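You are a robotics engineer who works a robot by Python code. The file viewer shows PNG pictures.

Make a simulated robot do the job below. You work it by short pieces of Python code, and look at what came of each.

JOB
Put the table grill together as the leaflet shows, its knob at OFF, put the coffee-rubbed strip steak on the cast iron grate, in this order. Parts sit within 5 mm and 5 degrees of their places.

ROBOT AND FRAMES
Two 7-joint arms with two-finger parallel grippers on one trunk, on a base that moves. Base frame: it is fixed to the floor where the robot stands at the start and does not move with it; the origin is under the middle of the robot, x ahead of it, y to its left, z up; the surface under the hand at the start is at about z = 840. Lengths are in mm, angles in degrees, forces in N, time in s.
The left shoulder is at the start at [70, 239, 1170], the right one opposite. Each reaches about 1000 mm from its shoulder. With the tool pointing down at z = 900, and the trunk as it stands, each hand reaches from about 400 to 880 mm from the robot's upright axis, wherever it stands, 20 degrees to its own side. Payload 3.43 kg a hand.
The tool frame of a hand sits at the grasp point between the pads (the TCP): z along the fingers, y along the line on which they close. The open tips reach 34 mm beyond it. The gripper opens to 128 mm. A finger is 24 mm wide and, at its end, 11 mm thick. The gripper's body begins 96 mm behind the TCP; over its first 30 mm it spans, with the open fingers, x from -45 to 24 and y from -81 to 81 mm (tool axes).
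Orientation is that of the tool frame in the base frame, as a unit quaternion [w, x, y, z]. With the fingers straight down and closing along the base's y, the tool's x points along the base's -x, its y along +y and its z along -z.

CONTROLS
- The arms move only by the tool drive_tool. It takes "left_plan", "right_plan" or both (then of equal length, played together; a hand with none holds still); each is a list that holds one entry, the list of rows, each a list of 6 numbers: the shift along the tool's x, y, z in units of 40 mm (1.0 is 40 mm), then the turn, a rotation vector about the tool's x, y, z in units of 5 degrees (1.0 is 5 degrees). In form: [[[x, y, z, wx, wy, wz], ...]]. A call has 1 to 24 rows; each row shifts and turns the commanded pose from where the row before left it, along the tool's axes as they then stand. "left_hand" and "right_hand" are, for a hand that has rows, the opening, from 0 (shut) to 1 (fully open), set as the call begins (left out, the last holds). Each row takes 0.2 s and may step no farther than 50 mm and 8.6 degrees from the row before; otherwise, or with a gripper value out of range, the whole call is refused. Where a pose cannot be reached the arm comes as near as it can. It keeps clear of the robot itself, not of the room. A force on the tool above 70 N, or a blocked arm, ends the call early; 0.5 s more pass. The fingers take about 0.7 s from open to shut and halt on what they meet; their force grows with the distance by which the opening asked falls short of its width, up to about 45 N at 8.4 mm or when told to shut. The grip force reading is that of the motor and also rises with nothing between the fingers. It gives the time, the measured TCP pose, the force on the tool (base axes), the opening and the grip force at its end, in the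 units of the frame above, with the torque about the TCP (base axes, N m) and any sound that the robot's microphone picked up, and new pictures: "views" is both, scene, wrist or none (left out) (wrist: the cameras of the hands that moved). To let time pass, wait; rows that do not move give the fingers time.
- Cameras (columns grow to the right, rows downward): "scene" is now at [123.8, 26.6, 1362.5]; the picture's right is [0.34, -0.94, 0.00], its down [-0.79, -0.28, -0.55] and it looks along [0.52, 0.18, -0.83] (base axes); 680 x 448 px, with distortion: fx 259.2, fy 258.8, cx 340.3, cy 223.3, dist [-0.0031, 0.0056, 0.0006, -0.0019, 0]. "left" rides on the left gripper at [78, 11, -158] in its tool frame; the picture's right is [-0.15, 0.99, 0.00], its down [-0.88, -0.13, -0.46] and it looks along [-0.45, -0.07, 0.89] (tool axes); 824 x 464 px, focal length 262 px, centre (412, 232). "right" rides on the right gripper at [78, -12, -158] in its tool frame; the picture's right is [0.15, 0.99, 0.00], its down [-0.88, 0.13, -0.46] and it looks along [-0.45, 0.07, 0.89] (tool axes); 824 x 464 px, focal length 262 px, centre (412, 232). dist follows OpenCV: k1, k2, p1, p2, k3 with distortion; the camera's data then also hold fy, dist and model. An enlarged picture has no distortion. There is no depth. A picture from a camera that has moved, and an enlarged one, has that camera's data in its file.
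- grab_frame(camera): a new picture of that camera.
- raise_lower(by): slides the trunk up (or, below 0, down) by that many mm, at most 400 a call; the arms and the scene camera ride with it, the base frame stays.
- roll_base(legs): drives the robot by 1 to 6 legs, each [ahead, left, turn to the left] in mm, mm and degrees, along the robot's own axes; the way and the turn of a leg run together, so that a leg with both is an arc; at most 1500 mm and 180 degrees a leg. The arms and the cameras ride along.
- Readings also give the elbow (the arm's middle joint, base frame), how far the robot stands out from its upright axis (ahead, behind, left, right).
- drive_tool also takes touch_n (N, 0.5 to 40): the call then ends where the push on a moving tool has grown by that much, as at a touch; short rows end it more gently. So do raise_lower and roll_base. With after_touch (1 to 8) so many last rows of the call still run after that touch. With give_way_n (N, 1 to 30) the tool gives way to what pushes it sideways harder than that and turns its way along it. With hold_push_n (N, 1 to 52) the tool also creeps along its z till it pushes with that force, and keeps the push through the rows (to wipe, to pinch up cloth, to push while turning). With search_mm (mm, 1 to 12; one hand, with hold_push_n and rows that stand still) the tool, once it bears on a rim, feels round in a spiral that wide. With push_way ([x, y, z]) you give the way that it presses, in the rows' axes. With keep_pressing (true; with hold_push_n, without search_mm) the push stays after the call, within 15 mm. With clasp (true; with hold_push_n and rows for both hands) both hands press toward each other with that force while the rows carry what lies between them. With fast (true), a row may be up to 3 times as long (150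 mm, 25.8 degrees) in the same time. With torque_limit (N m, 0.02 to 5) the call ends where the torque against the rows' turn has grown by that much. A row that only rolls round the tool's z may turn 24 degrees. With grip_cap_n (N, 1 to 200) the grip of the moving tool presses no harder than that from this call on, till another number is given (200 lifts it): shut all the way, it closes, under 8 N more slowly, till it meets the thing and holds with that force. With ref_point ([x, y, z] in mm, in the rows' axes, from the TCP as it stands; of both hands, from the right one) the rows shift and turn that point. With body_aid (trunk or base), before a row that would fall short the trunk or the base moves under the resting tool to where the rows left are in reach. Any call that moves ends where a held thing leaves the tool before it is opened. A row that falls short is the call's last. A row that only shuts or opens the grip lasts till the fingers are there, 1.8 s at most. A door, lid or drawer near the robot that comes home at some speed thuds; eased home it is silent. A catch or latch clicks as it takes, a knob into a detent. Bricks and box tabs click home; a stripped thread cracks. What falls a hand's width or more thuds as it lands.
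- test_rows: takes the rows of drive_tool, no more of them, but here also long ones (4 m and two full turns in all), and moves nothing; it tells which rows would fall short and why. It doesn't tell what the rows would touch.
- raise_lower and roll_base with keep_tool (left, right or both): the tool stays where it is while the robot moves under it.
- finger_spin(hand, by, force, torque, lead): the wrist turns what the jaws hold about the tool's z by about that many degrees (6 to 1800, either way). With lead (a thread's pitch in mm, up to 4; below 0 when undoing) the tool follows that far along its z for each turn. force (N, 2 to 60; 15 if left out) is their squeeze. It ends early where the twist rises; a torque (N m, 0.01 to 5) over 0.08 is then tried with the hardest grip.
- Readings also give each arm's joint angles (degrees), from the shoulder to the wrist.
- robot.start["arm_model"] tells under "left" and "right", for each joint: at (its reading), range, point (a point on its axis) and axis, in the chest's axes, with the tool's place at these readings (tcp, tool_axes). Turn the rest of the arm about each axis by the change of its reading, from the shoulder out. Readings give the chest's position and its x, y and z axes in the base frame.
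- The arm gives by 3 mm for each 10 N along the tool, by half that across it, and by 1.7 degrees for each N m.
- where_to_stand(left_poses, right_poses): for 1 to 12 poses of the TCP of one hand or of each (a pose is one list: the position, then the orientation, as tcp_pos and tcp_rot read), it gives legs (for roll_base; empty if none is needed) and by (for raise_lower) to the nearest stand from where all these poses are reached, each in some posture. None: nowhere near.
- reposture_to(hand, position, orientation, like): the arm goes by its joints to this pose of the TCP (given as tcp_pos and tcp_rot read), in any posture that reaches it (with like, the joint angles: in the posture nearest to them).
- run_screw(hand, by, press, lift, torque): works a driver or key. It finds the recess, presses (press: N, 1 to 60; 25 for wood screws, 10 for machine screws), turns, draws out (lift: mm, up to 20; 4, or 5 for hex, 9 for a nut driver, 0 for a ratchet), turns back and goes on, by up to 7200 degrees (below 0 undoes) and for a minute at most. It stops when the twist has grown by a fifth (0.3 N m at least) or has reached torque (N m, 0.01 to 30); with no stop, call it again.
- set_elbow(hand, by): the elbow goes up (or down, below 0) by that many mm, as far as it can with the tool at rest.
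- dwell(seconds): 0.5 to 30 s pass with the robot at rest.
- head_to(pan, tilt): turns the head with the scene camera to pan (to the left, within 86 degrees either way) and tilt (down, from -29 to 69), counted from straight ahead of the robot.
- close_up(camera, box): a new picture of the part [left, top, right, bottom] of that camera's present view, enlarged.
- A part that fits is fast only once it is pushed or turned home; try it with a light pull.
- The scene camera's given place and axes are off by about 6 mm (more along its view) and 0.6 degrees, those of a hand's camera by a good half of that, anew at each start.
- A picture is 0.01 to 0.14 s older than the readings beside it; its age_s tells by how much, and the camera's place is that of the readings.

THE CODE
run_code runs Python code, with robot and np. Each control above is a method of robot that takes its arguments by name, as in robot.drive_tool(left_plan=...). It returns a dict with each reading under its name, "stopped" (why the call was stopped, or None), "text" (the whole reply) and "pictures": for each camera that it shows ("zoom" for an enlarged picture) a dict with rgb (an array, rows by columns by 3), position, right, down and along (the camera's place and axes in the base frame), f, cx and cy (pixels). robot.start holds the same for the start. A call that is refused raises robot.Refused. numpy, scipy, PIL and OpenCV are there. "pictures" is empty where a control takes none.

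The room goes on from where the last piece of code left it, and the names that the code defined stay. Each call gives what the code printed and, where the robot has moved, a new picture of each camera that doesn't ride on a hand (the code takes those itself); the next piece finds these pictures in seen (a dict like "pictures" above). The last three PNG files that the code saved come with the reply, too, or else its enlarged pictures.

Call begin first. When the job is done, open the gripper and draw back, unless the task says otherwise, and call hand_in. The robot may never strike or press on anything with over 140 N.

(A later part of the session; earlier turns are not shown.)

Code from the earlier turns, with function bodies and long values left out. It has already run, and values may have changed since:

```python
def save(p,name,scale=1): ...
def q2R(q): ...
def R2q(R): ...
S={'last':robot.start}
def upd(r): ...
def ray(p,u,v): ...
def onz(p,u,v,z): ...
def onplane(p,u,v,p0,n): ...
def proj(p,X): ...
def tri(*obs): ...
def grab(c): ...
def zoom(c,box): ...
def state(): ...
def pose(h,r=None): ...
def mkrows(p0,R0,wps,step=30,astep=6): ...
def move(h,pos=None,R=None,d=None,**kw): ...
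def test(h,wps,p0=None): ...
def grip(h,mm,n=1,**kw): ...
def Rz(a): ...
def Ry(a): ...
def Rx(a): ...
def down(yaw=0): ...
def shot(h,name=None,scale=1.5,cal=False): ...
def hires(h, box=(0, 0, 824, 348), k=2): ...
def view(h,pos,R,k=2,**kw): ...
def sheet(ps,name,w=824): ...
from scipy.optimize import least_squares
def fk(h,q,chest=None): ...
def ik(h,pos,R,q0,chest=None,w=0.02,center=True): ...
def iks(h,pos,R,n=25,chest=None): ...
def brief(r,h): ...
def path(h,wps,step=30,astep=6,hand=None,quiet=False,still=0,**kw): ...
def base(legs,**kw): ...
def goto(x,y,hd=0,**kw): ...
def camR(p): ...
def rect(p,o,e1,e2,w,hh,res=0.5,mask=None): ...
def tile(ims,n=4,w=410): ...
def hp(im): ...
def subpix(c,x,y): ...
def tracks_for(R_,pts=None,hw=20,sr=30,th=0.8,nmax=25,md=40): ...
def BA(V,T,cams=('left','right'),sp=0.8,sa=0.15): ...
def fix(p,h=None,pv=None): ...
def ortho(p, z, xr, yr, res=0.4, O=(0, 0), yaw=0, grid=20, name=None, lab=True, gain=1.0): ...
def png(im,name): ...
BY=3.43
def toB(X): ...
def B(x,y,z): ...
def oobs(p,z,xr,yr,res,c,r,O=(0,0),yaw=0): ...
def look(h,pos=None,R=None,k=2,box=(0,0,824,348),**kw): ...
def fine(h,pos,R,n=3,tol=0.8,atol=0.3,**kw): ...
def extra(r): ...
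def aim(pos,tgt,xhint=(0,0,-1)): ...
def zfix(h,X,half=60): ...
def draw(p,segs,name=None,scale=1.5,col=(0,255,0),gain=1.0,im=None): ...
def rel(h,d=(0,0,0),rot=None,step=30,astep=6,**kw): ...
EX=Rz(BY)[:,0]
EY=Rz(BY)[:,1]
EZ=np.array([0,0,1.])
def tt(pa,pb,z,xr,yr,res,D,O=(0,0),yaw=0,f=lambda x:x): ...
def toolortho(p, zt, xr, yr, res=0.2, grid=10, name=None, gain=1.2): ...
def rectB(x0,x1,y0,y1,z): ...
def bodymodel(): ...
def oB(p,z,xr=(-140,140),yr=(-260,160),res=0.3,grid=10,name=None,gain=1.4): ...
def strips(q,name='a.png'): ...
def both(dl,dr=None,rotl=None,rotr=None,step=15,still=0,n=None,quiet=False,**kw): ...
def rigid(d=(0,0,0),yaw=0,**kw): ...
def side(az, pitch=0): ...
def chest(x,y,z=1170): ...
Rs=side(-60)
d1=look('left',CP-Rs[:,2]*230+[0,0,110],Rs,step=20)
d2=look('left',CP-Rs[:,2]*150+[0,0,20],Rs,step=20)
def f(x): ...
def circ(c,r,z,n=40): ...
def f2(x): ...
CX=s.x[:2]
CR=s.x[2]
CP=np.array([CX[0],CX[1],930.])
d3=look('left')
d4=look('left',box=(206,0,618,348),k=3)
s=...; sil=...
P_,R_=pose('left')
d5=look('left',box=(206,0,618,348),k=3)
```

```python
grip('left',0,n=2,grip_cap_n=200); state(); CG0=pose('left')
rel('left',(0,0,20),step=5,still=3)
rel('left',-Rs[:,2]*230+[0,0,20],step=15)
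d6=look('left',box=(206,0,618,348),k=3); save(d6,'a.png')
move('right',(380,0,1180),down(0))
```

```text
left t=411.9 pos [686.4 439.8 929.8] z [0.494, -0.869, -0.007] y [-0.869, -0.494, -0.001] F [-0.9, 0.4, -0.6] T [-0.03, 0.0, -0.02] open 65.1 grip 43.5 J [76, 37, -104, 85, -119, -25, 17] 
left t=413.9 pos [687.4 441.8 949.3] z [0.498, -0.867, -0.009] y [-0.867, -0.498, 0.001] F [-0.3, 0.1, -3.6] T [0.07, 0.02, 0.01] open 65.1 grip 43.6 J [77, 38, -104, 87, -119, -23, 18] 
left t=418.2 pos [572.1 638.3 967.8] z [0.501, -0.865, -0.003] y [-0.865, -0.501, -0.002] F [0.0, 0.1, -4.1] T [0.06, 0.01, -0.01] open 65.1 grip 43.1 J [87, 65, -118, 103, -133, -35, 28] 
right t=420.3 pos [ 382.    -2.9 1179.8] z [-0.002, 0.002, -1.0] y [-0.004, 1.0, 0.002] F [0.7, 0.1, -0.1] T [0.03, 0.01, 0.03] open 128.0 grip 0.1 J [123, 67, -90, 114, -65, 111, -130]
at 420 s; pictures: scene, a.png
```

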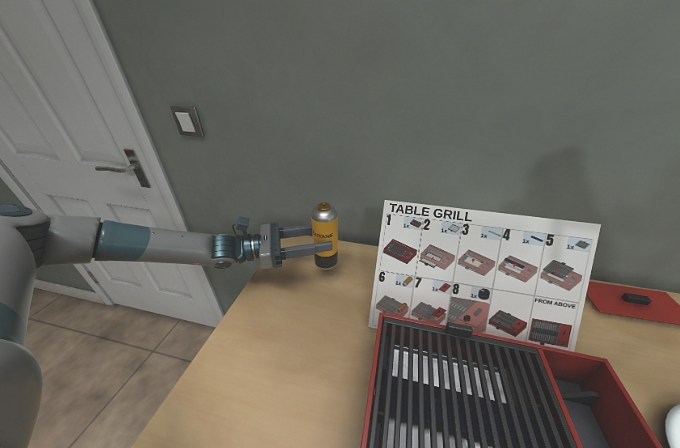

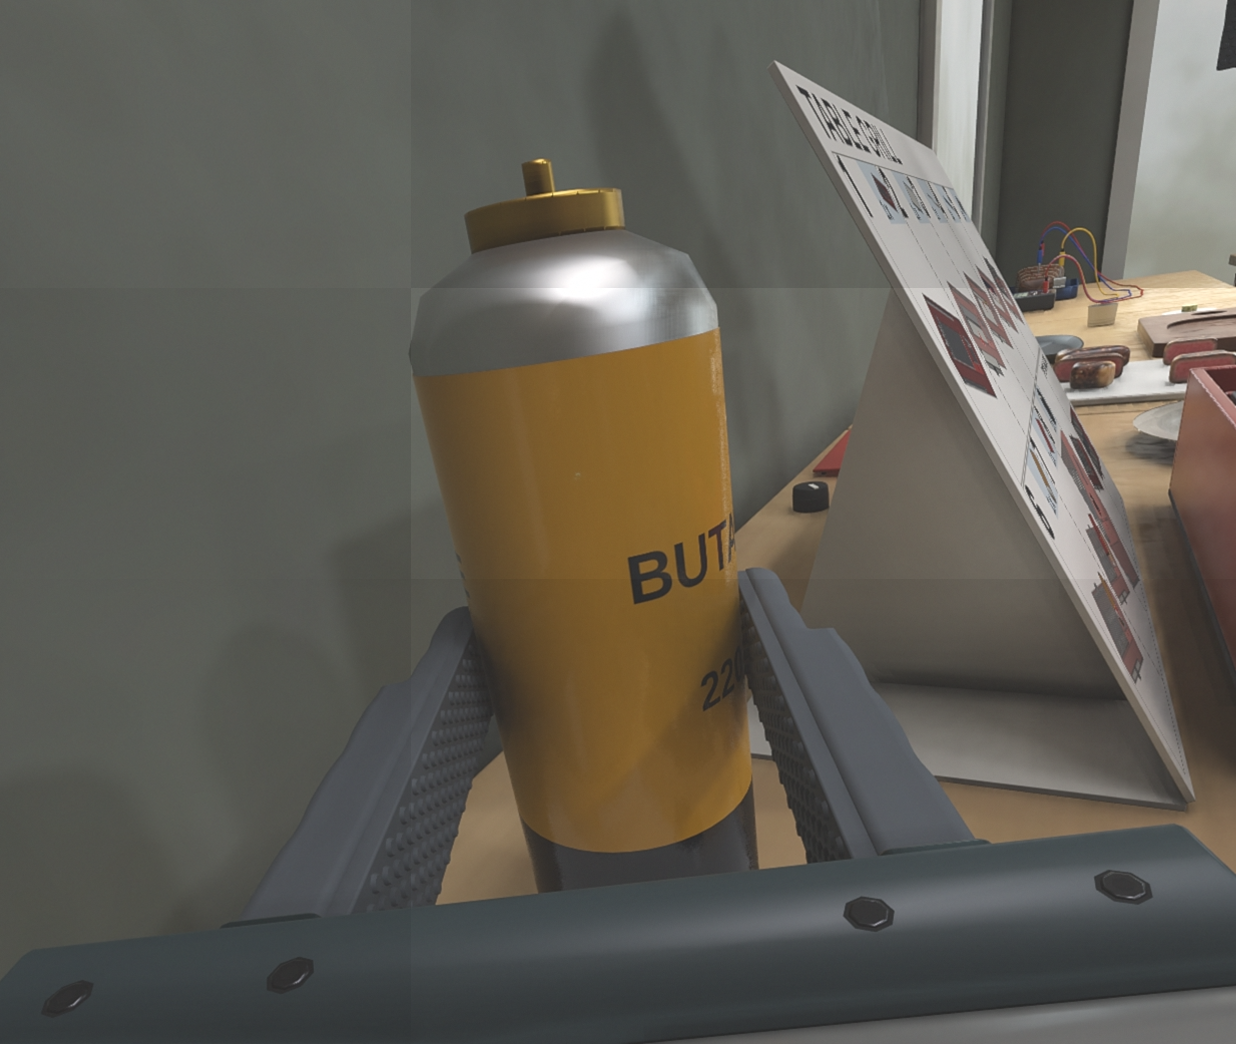

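```python
rel('left',(-20,0,130),step=20)
goto(-330,400)
p,R=pose('left'); print(p)
W=[((280,620,1100),side(-60,45)),((270,600,1080),down(120)),((270,580,1080),down(60)),((270,560,1080),down(BY))]
test('left',W)
```

```text
left t=422.4 pos [ 549.7  636.1 1097.6] z [0.5, -0.866, -0.005] y [-0.866, -0.5, -0.005] F [-0.4, -0.1, -2.1] T [0.07, 0.06, 0.03] open 65.1 grip 43.4 J [106, 72, -121, 114, -140, -24, 45] 
base [-332.0, 399.9, -0.0] chest [-330.2, 397.9, 1173.5] None []
[ 281.7  644.2 1098.5]
left hand would fall short: row 1, 2, 3, 4 (row 1: joint 3, 5 at its end (1 is at the shoulder); short by 12.0 mm and 25.0 degrees; another posture of the arm reaches the last pose; with body_aid the robot looks for a place from which the rows are in reach)
at 425 s; pictures: scene
```

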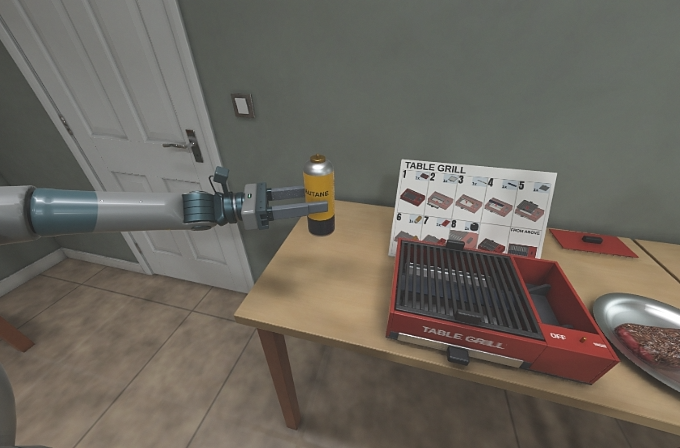

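```python
q0=np.array(S['last']['left_joint angles']); qt,e=ik('left',np.array([270,560,1100.]),down(BY),[105,35,-95,100,-80,90,-106]); print(q0,qt,e)
qm=q0.copy(); qm[4]=-125; qm[5]=10; qm[6]=25; qm[:4]=q0[:4]*0.8+qt[:4]*0.2
qs=[q0+(qm-q0)*t for t in np.linspace(0,1,5)[1:]]+[qm+(qt-qm)*t for t in np.linspace(0,1,11)[1:]]
W=[fk('left',q)[:2] for q in qs]
for w,q in zip(W,qs): print(w[0],np.round(w[1][:,2],2).tolist(),np.round(w[1][:,0],2).tolist())
test('left',W)
```

```text
[ 105.7   71.9 -121.3  114.3 -140.3  -24.3   44.8] [ 115.5   32.8 -103.1   96.5  -68.7   88.9 -115.4] 0.006898465625111127
[ 310.1  646.  1093.7] [0.59, -0.8, -0.08] [-0.0, -0.11, 0.99]
[ 336.9  651.6 1083.9] [0.66, -0.73, -0.17] [0.02, -0.21, 0.98]
[ 358.6  658.5 1073.1] [0.71, -0.65, -0.27] [0.06, -0.32, 0.95]
[ 375.1  666.2 1061.8] [0.73, -0.57, -0.36] [0.12, -0.42, 0.9]
[ 390.   661.7 1060.5] [0.74, -0.51, -0.45] [0.07, -0.61, 0.79]
[ 398.7  655.3 1058.9] [0.72, -0.45, -0.54] [0.01, -0.76, 0.65]
[ 401.1  646.9 1057.5] [0.68, -0.39, -0.62] [-0.06, -0.88, 0.47]
[ 397.3  636.7 1056.7] [0.62, -0.33, -0.71] [-0.17, -0.94, 0.29]
[ 387.6  624.8 1057.3] [0.55, -0.28, -0.79] [-0.31, -0.94, 0.12]
[ 372.4  611.9 1059.8] [0.46, -0.23, -0.86] [-0.47, -0.88, -0.01]
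[ 352.2  598.3 1064.9] [0.35, -0.18, -0.92] [-0.65, -0.75, -0.1]
[ 327.8  584.7 1073. ] [0.24, -0.12, -0.96] [-0.81, -0.57, -0.13]
[ 300.   571.8 1084.6] [0.12, -0.07, -0.99] [-0.94, -0.33, -0.09]
[ 270.  560. 1100.] [0.0, 0.0, -1.0] [-1.0, -0.06, -0.0]
every row is in reach
at 425 s; pictures: scene
```

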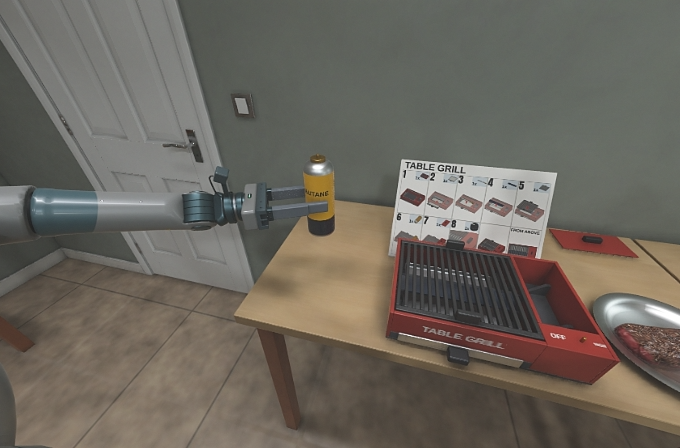

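```python
r=path('left',W,step=15,astep=4)
d7=look('left',box=(206,0,618,348),k=3); save(d7,'a.png')
```

```text
left t=437.4 pos [ 271.9  561.8 1100.5] z [0.002, -0.002, -1.0] y [-0.058, 0.998, -0.002] F [0.3, 0.6, -2.1] T [0.02, 0.03, 0.0] open 65.1 grip 43.5 J [124, 31, -116, 97, -62, 80, -119]
at 438 s; pictures: scene, a.png
```

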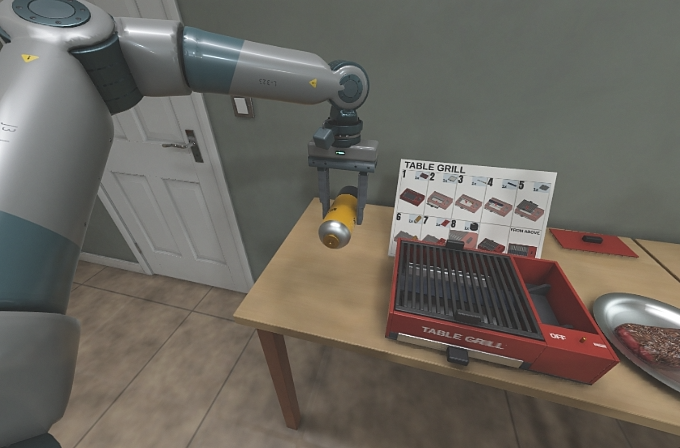

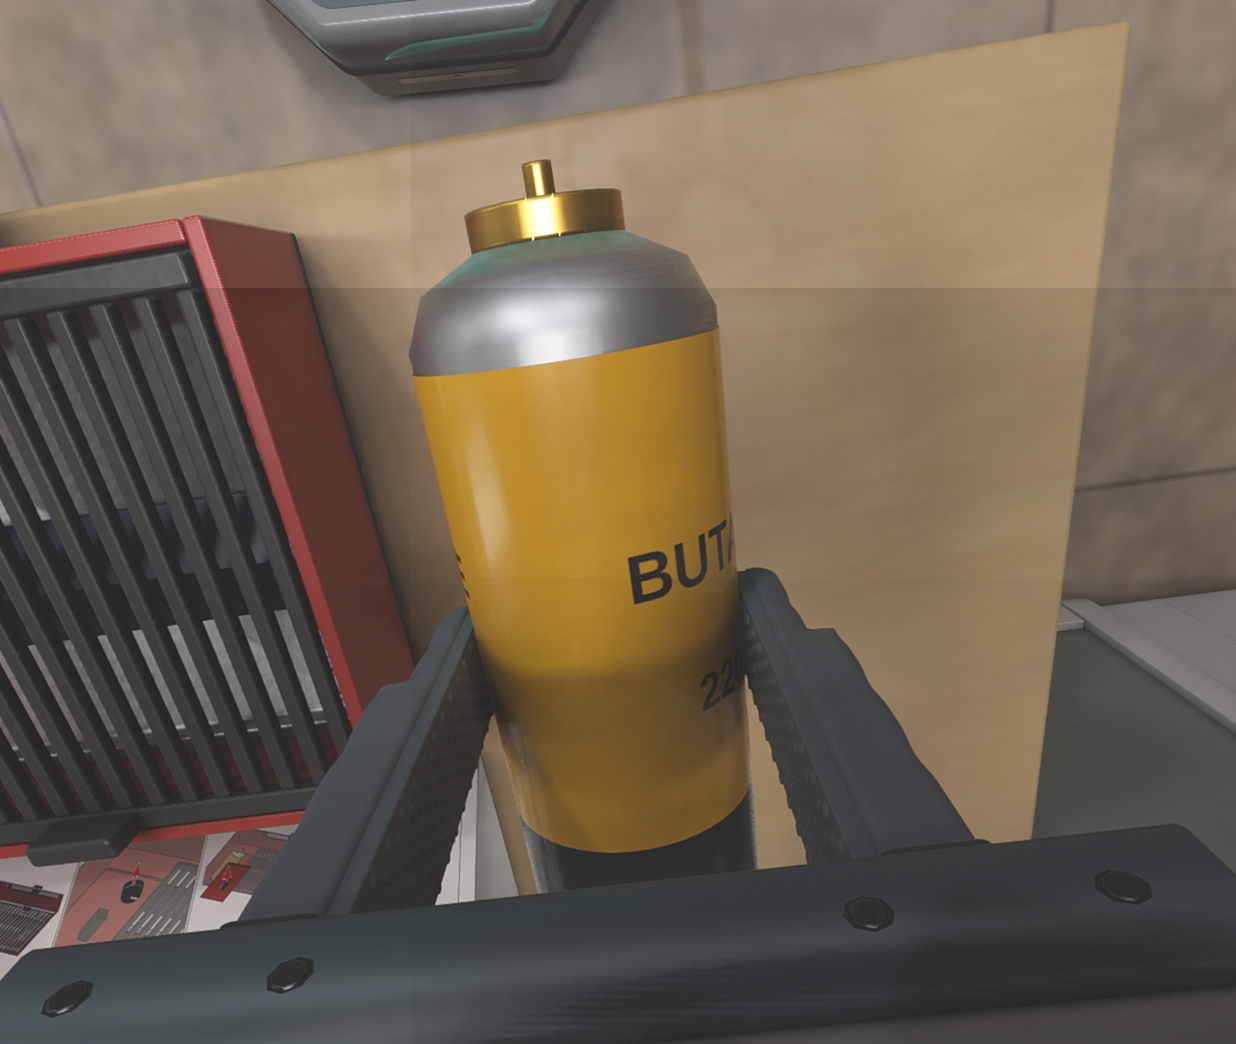

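```python
goto(-270,-30)
r=upd(robot.head_to(pan=12,tilt=45))
move('left',B(29,-194.3,1030),down(BY),step=15)
q=look('left'); oB(q,941,(-140,140),(-290,-100),0.22,name='a.png')
print(toB(q['tcp'][0]),toB(q['position']))
Rr=aim(B(10,-400,1090),B(30,-200,950),(0,-0.6,-0.8)); test('right',[(B(10,-400,1120),Rr)])
```

```text
base [-271.6, -41.1, 0.0] chest [-268.1, -45.9, 1173.6] None []
left t=443.7 pos [ 331.5   94.  1029.9] z [0.0, 0.0, -1.0] y [-0.058, 0.998, 0.0] F [-1.1, -0.2, -3.5] T [0.02, -0.02, -0.01] open 65.1 grip 43.5 J [119, 28, -118, 100, -67, 74, -114] 
[  28.1 -192.1 1029.9] [ -51.4 -180.  1191.8]
right hand would fall short: row 1 (row 1: joint 6, 7 at its end (1 is at the shoulder); short by 101.0 mm and 28.0 degrees; another posture of the arm reaches the last pose; with body_aid the robot looks for a place from which the rows are in reach)
at 444 s; pictures: scene, a.png
```

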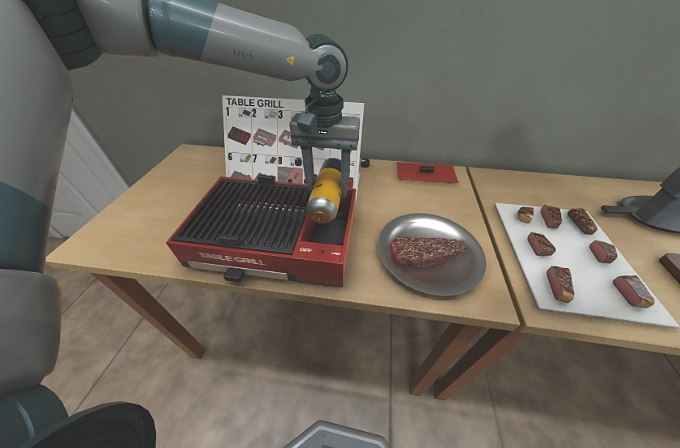

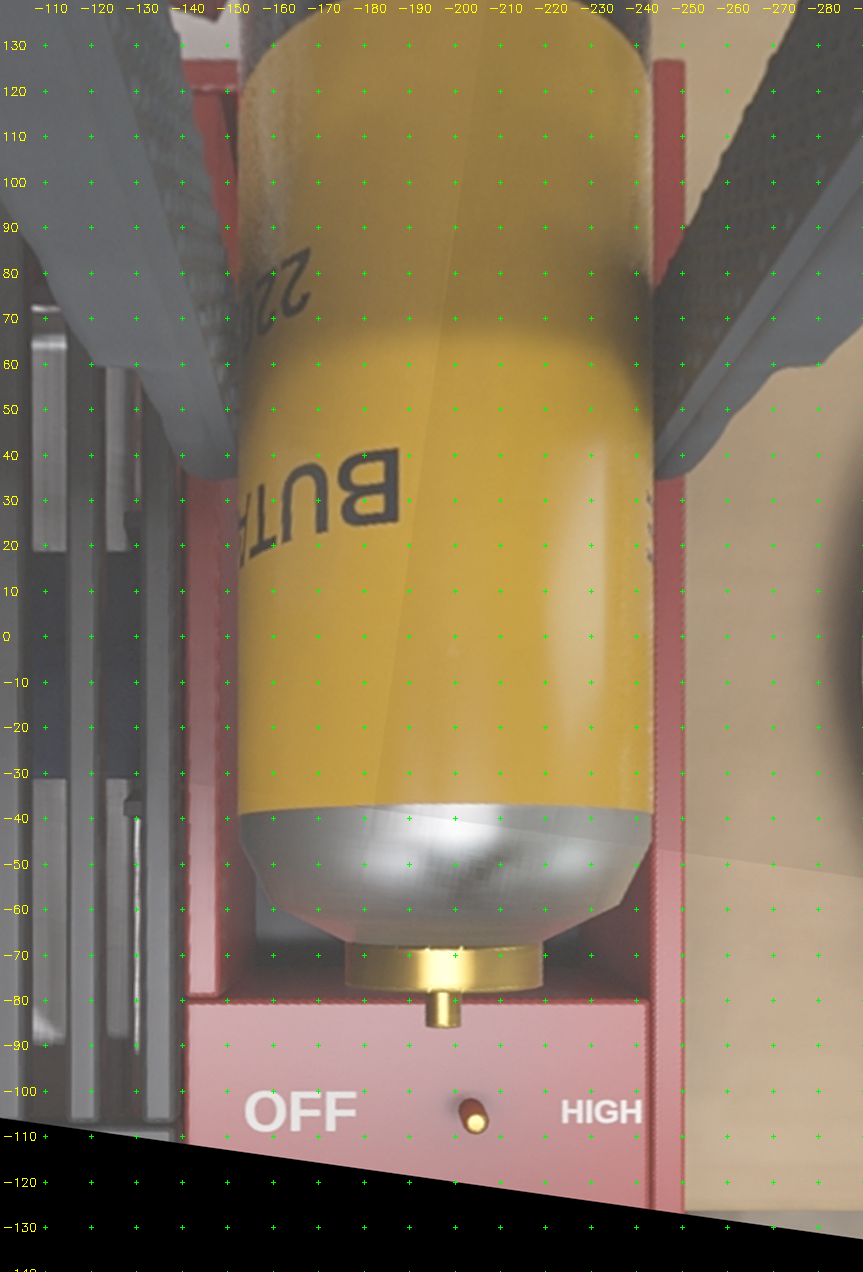

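```python
rel('left',-EY*2.8-EZ*25,step=8)
r=rel('left',-EZ*25,step=2.5,touch_n=3)
q=look('left'); oB(q,941,(-140,140),(-290,-100),0.22,name='a.png')
print(toB(q['tcp'][0]),toB(q['position']))
z=zoom('scene',[275,150,385,270]); save(z,'b.png',2)
```

```text
left t=445.4 pos [ 332.6   89.  1005.7] z [0.0, 0.0, -1.0] y [-0.058, 0.998, 0.0] F [0.5, -0.3, -3.3] T [-0.01, -0.01, -0.02] open 65.1 grip 44.2 J [117, 28, -118, 100, -69, 72, -113] 
left t=447.7 pos [332.7  89.5 982. ] z [0.0, 0.0, -1.0] y [-0.058, 0.998, 0.0] F [0.3, 0.2, -4.0] T [0.0, 0.01, 0.0] open 65.1 grip 43.7 J [115, 27, -120, 100, -70, 70, -112] 
[  28.9 -197.2  981.8] [ -50.3 -184.  1143.4]
at 448 s; pictures: scene, a.png, b.png
```

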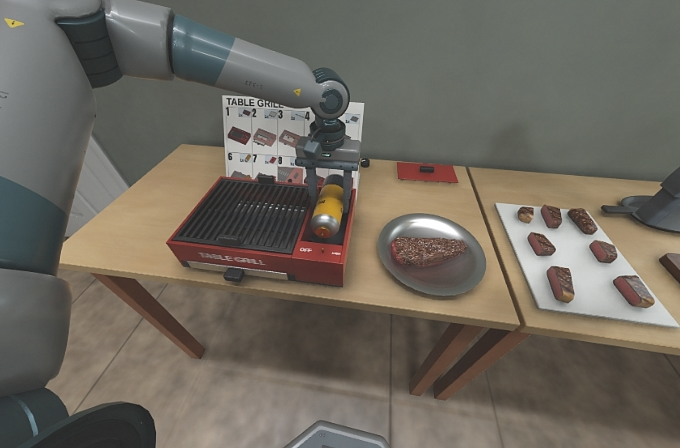

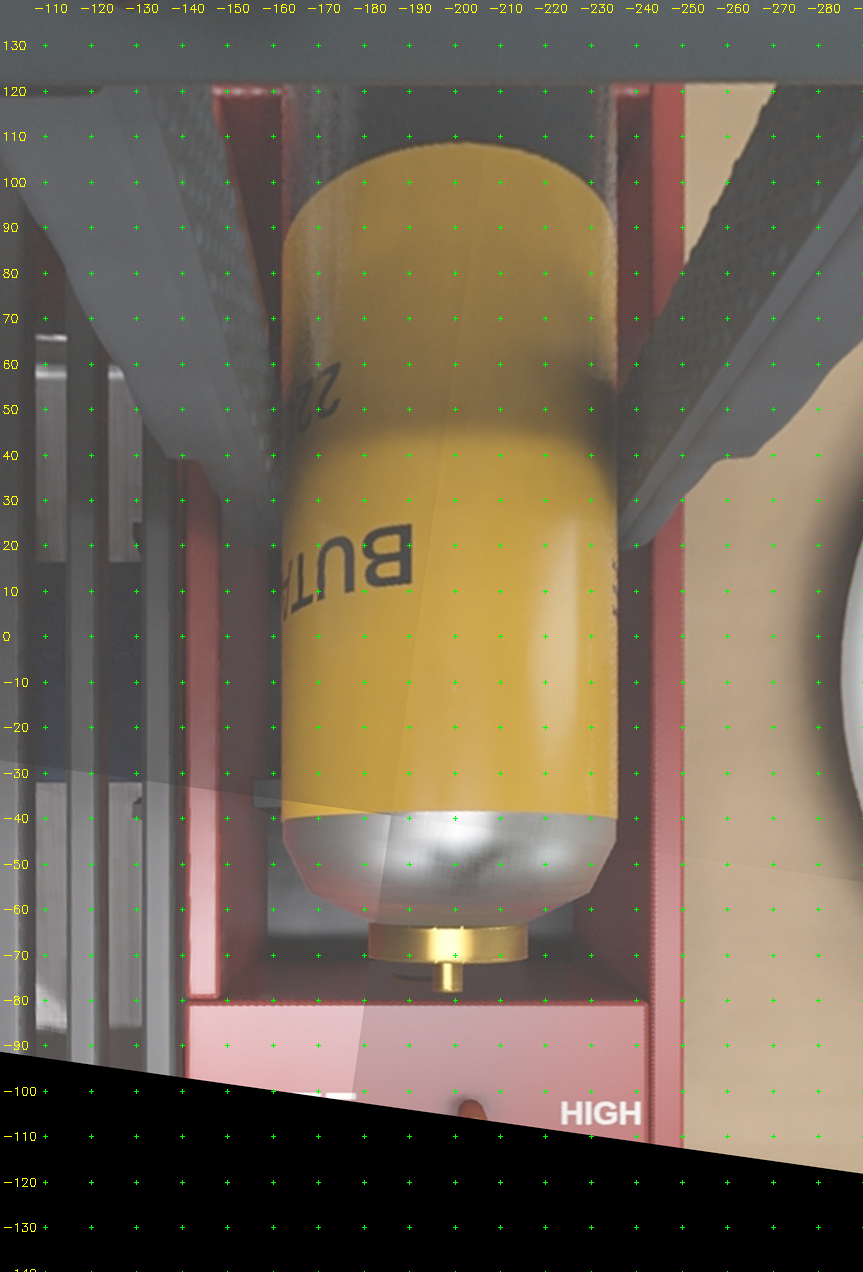

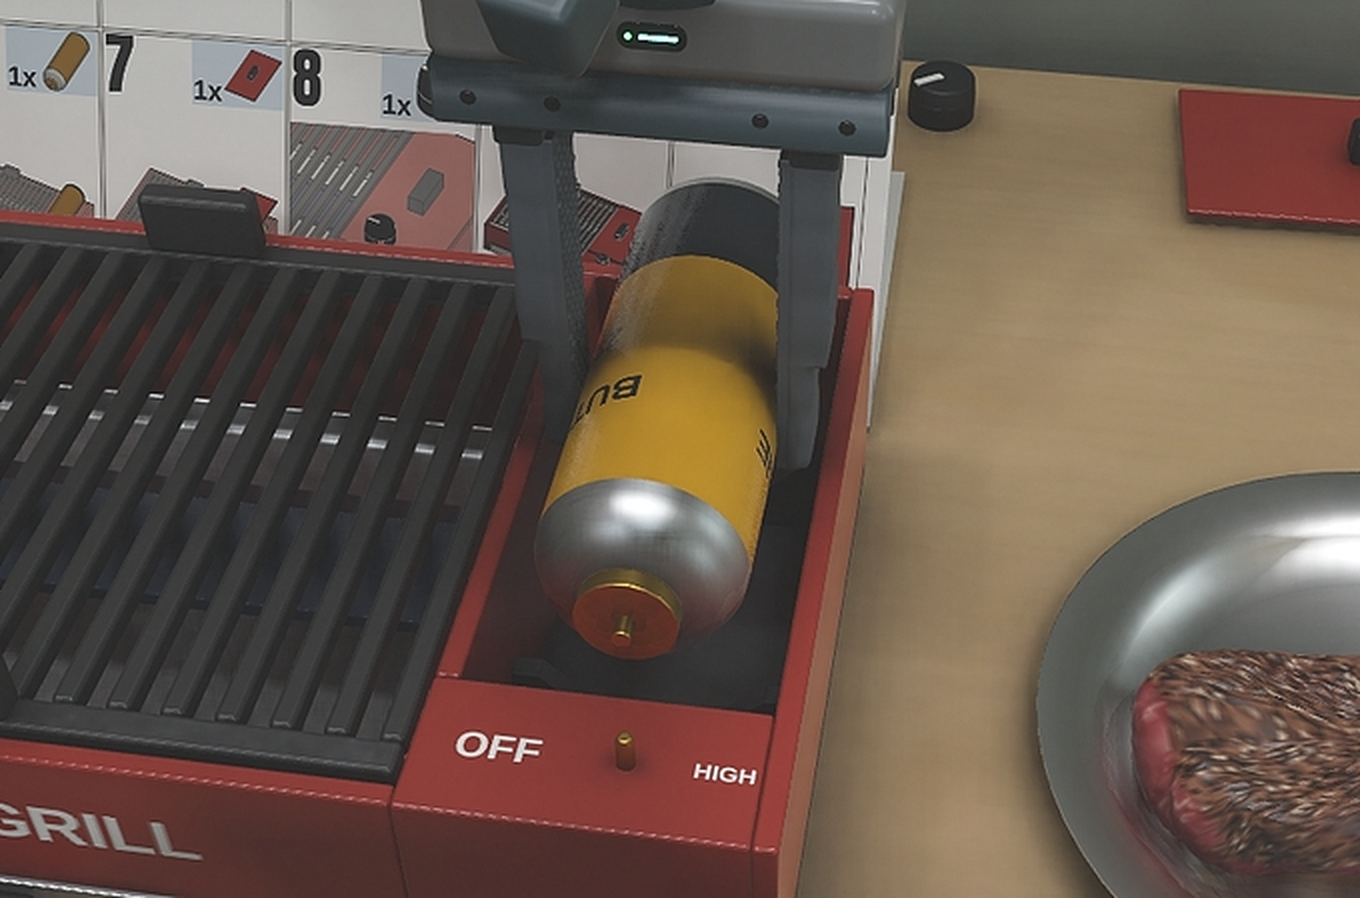

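```python
rel('left',EY*1.4-EX*1.2,quiet=True)
r=rel('left',-EZ*45,step=2.5,touch_n=3)
if not r['stopped']: r=rel('left',-EZ*16,step=1,touch_n=3)
q=look('left'); oB(q,941,(-140,140),(-290,-100),0.22,name='a.png')
print(toB(q['tcp'][0]),toB(q['position']))
z=zoom('scene',[275,150,385,270]); save(z,'b.png',2)
```

```text
left t=453.1 pos [330.6  90.3 935.4] z [0.0, 0.0, -1.0] y [-0.058, 0.998, 0.0] F [-0.2, 0.4, -4.0] T [0.0, 0.03, 0.02] open 65.1 grip 43.7 J [111, 27, -122, 101, -74, 66, -111] 
left t=455.5 pos [331.5  91.2 929.5] z [0.0, 0.0, -1.0] y [-0.058, 0.998, 0.0] F [0.3, 0.2, -3.5] T [0.0, 0.03, -0.01] open 65.1 grip 43.2 J [111, 27, -122, 102, -75, 66, -110] STOP: stopped in row 10 (left hand): the force on the tool changed by as much as was asked; the commanded pose now lies on the row's line, as far along as the tool got
[  26.9 -197.5  930.2] [ -50.6 -184.2 1092.5]
at 456 s; pictures: scene, a.png, b.png
```

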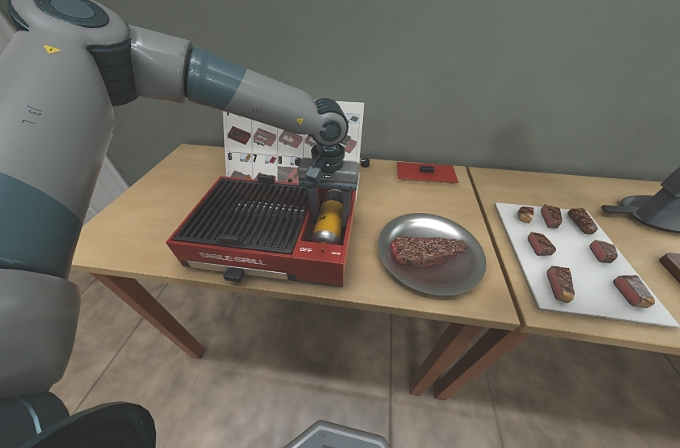

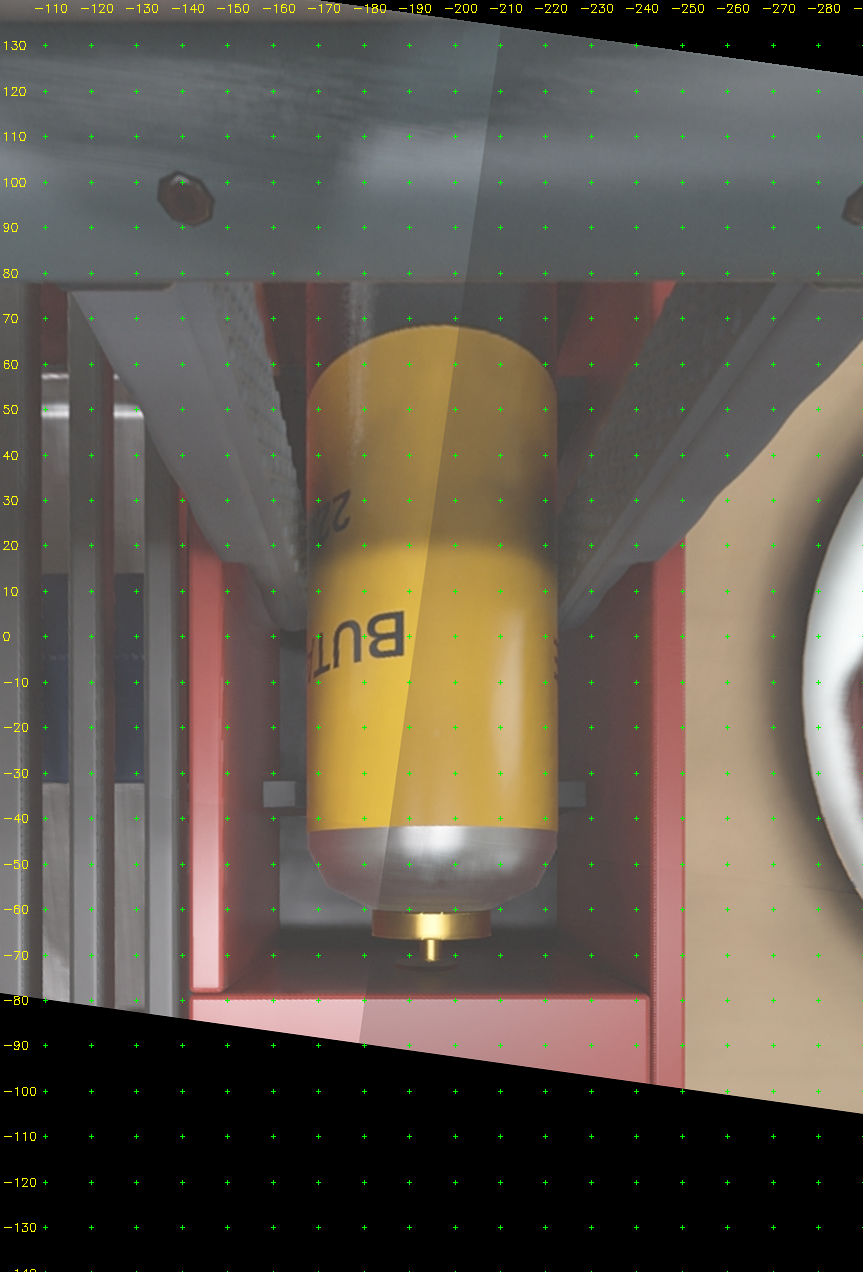

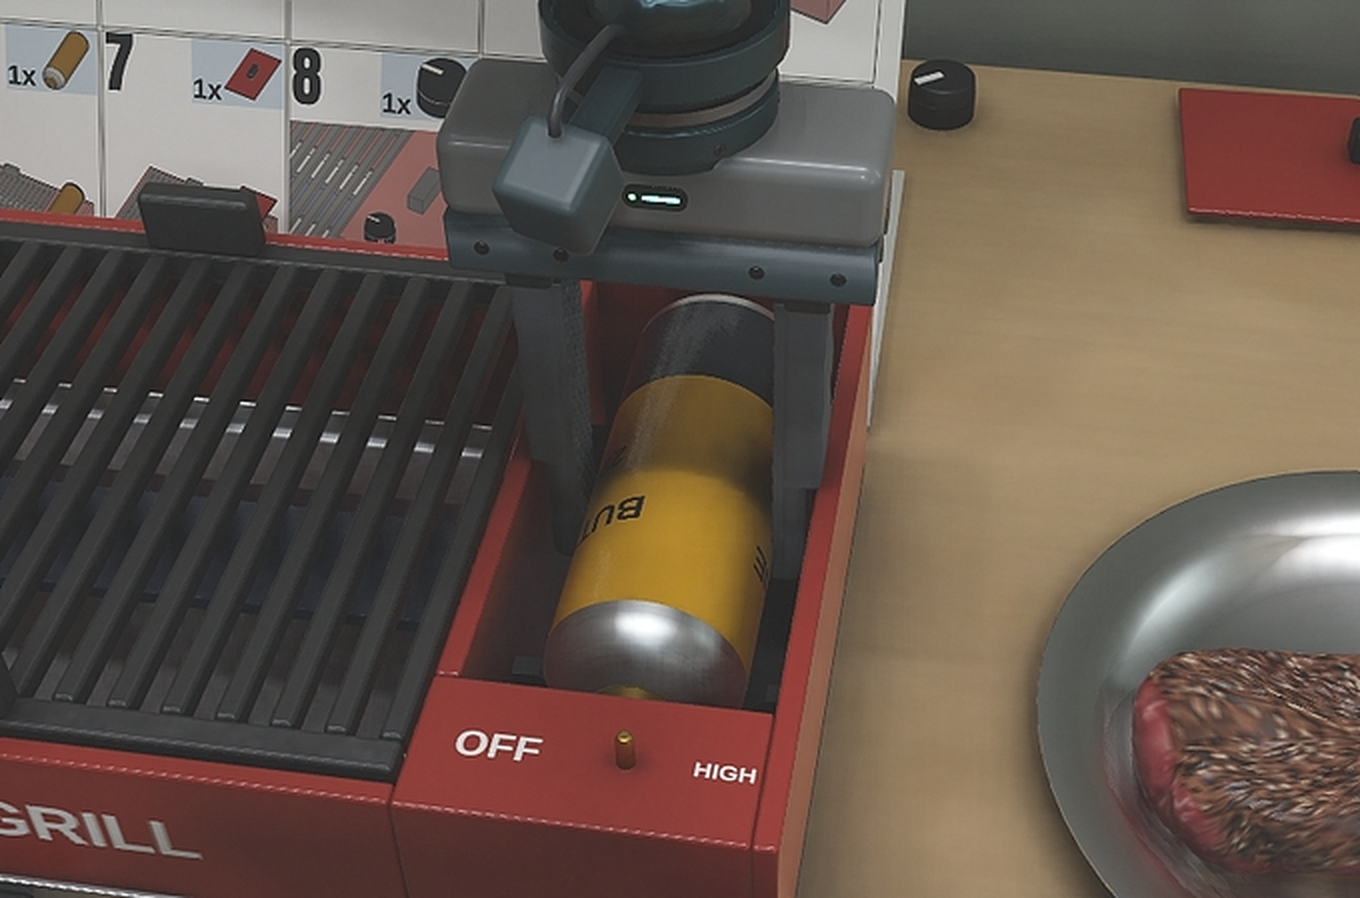

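```python
rel('left',EZ*0.7,quiet=True)
grip('left',0,n=5,grip_cap_n=3)
grip('left',0,n=5,grip_cap_n=1)
grip('left',70.5,n=3)
state(); brief(S['last'],'left')
q=look('left'); oB(q,901,(-140,140),(-290,-100),0.22,name='a.png');
```

```text
left t=457.6 pos [331.2  88.  931.3] z [-0.002, 0.002, -1.0] y [-0.06, 0.998, 0.002] F [-1.2, 0.0, -4.1] T [0.04, -0.03, 0.0] open 65.7 grip 4.7 J [111, 27, -122, 101, -74, 66, -111] 
left t=458.7 pos [331.2  90.8 932.6] z [-0.004, 0.002, -1.0] y [-0.06, 0.998, 0.002] F [-0.1, -0.6, -2.9] T [-0.01, -0.02, 0.02] open 65.7 grip 5.0 J [111, 27, -122, 101, -74, 66, -111] 
left t=459.7 pos [331.3  90.8 932.2] z [-0.004, -0.006, -1.0] y [-0.06, 0.998, -0.006] F [0.0, 0.1, -0.5] T [-0.07, 0.03, 0.02] open 70.6 grip 0.2 J [111, 27, -121, 101, -74, 66, -111] 
left t=460.2 pos [331.2  90.9 932.1] z [-0.004, -0.008, -1.0] y [-0.06, 0.998, -0.008] F [0.2, -0.2, 0.2] T [0.04, -0.02, -0.03] open 70.6 grip 0.0 J [111, 27, -122, 101, -74, 66, -111]
at 461 s; pictures: scene, a.png
```

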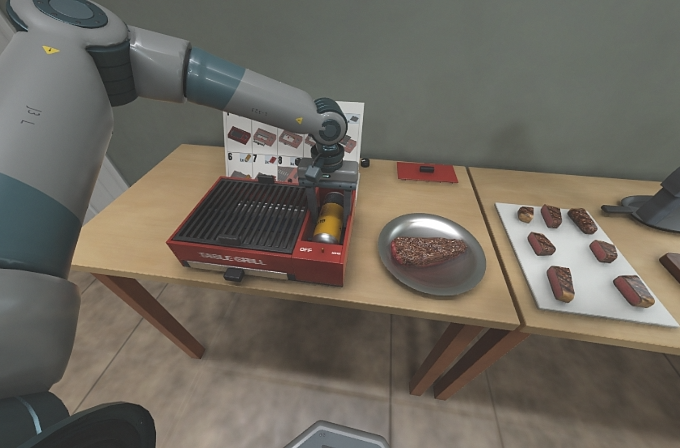

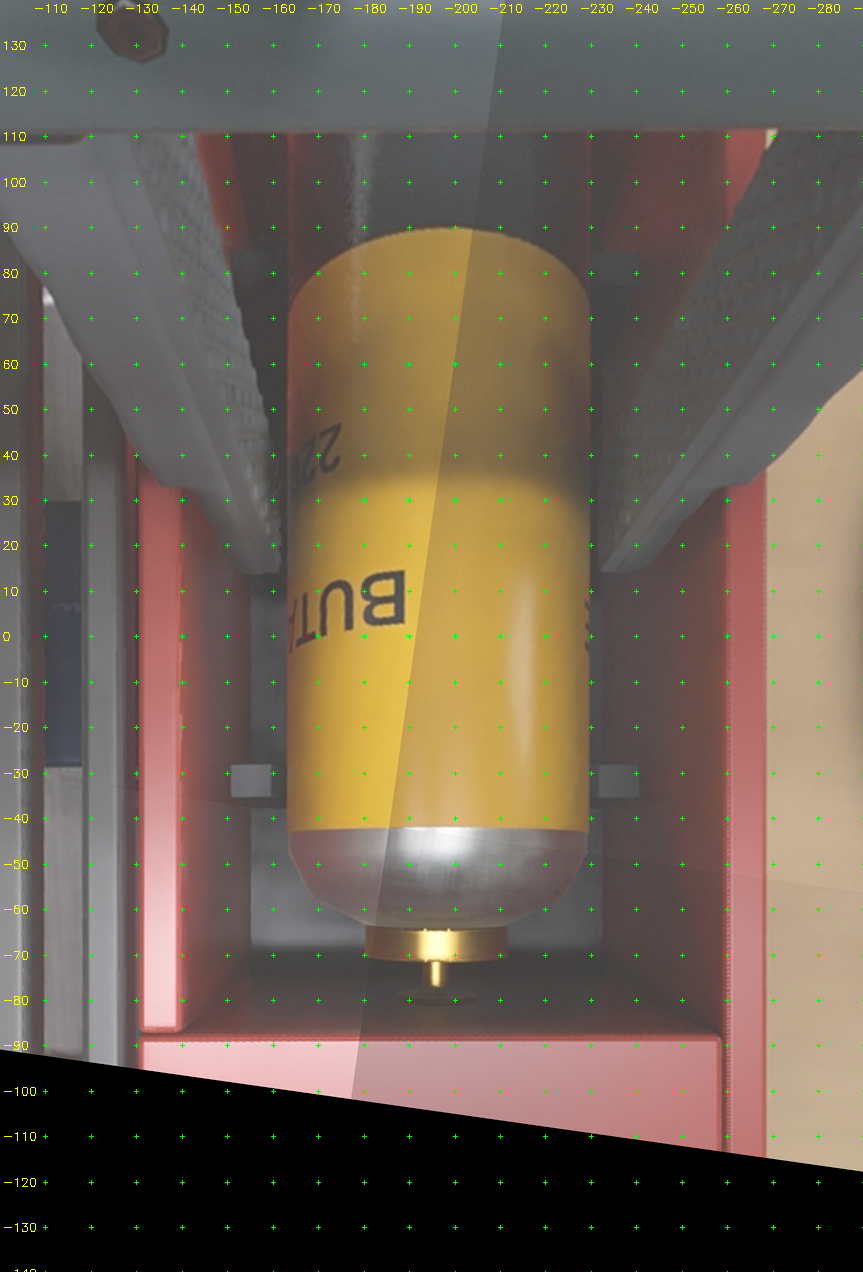

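```python
rel('left',EZ*55,step=5,touch_n=4,grip_cap_n=200)
rel('left',EZ*100,step=25)
q=look('left',B(40,-194,1110),down(BY),hand=1.0); oB(q,901,(-140,160),(-290,-100),0.25,name='c.png')
move('left',(230,420,1160),down(0))
move('right',(260,-300,1130),down(-45))
goto(-100,20)
r=upd(robot.head_to(pan=-5,tilt=40))
l1=look('right',(660,-170,1000),down(0))
l2=look('right',(650,-150,980),down(-85))
ortho(l1,848,(620,790),(-310,90),res=0.28,grid=10,name='a.png',gain=1.3);
ortho(l2,848,(620,790),(-310,90),res=0.28,grid=10,name='b.png',gain=1.3);
```

```text
left t=463.4 pos [330.6  90.7 986.2] z [-0.004, -0.008, -1.0] y [-0.06, 0.998, -0.008] F [-0.2, 0.7, 0.0] T [-0.01, 0.02, 0.0] open 70.6 grip 0.1 J [115, 28, -118, 101, -70, 71, -112] 
left t=464.9 pos [ 328.7   90.3 1085.9] z [-0.004, -0.008, -1.0] y [-0.06, 0.998, -0.008] F [-0.4, -0.3, -0.7] T [-0.02, 0.04, 0.0] open 70.6 grip 0.1 J [122, 28, -115, 97, -62, 79, -116] 
left t=465.9 pos [ 344.1   91.5 1110.3] z [0.004, 0.006, -1.0] y [-0.058, 0.998, 0.006] F [0.1, 0.2, -1.3] T [-0.01, -0.03, 0.03] open 128.2 grip 0.1 J [123, 27, -114, 93, -61, 82, -119] 
left t=470.1 pos [ 233.5  422.6 1158.6] z [0.006, 0.002, -1.0] y [-0.004, 1.0, 0.002] F [-0.7, 0.4, 0.0] T [0.02, 0.0, -0.03] open 128.2 grip 0.0 J [138, 66, -118, 102, -69, 102, -147] 
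right t=472.3 pos [ 258.8 -297.2 1128.9] z [-0.001, -0.002, -1.0] y [0.706, 0.708, -0.002] F [-0.7, -0.9, -1.1] T [0.01, 0.01, 0.0] open 128.0 grip 0.1 J [118, 48, -97, 110, -68, 96, -73] 
base [-101.5, 18.4, -0.0] chest [-93.5, 17.9, 1175.7] None []
right t=478.0 pos [ 659.1 -169.7  996.3] z [-0.008, -0.004, -1.0] y [-0.0, 1.0, -0.004] F [0.5, 0.0, -0.2] T [0.01, 0.02, -0.05] open 128.0 grip 0.0 J [98, 23, -97, 62, -81, 90, -141] 
right t=482.8 pos [ 651.  -151.7  982.1] z [0.001, 0.001, -1.0] y [0.996, 0.089, 0.001] F [-0.2, 0.6, 0.3] T [-0.01, 0.01, -0.05] open 128.0 grip 0.0 J [100, 22, -103, 66, -78, 85, -53]
at 483 s; pictures: scene, c.png, a.png, b.png
```

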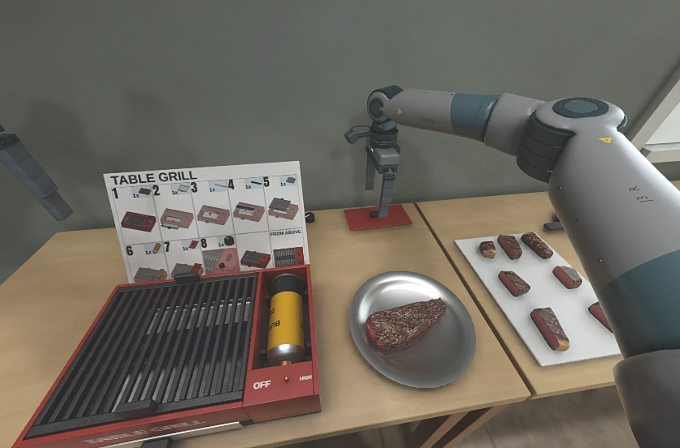

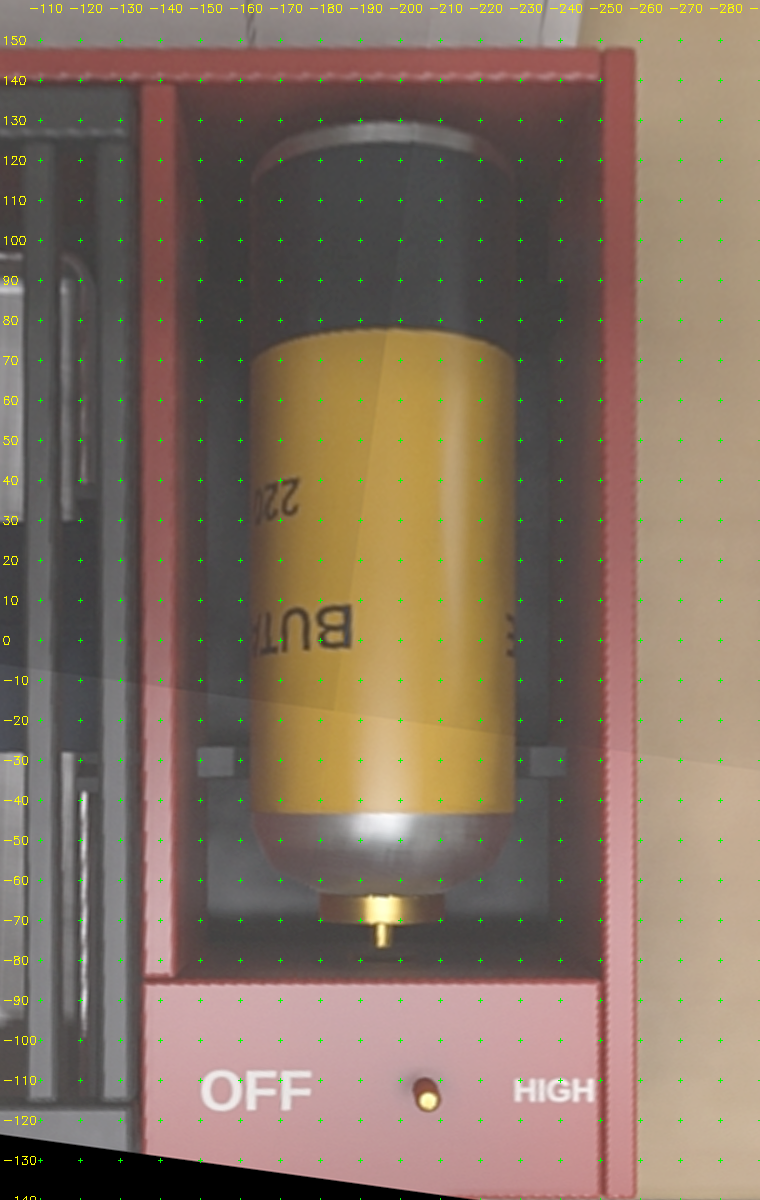

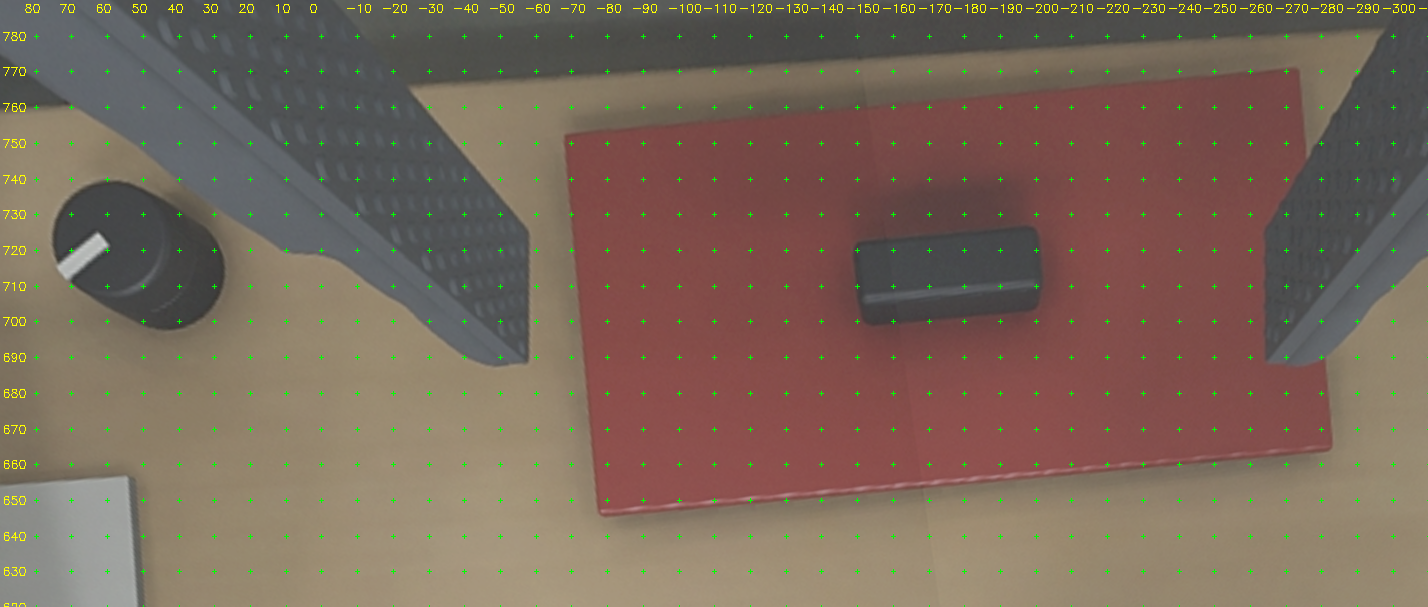

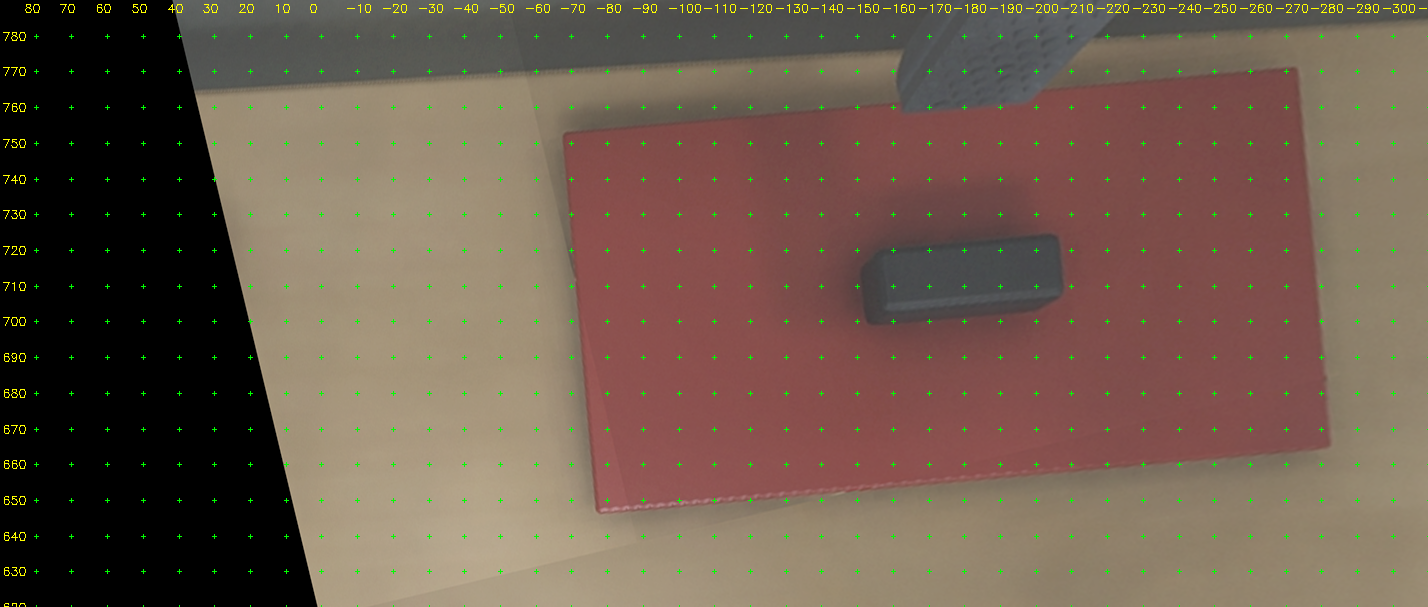

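```python
Rl=down(5.1)
move('right',(690,-175,960),Rl,hand=70/128)
move('right',(709,-175,912),Rl,step=12)
q=look('right'); ortho(q,868,(620,790),(-310,-40),res=0.2,grid=10,name='a.png',gain=1.5); print(q['position'],q['tcp'][0])
```

```text
right t=487.1 pos [ 690.1 -176.   959.1] z [-0.0, 0.004, -1.0] y [-0.09, 0.996, 0.004] F [0.8, -0.4, 0.6] T [0.0, 0.01, 0.03] open 69.9 grip 0.1 J [95, 19, -98, 53, -82, 88, -152] 
right t=488.9 pos [ 709.3 -175.   912.4] z [-0.0, 0.002, -1.0] y [-0.09, 0.996, 0.002] F [0.0, -0.2, 0.1] T [0.0, 0.0, 0.03] open 69.9 grip 0.0 J [91, 16, -98, 44, -84, 85, -157] 
[ 633.  -190.9 1069.4] [ 709.2 -174.9  912.4]
at 489 s; pictures: scene, a.png
```

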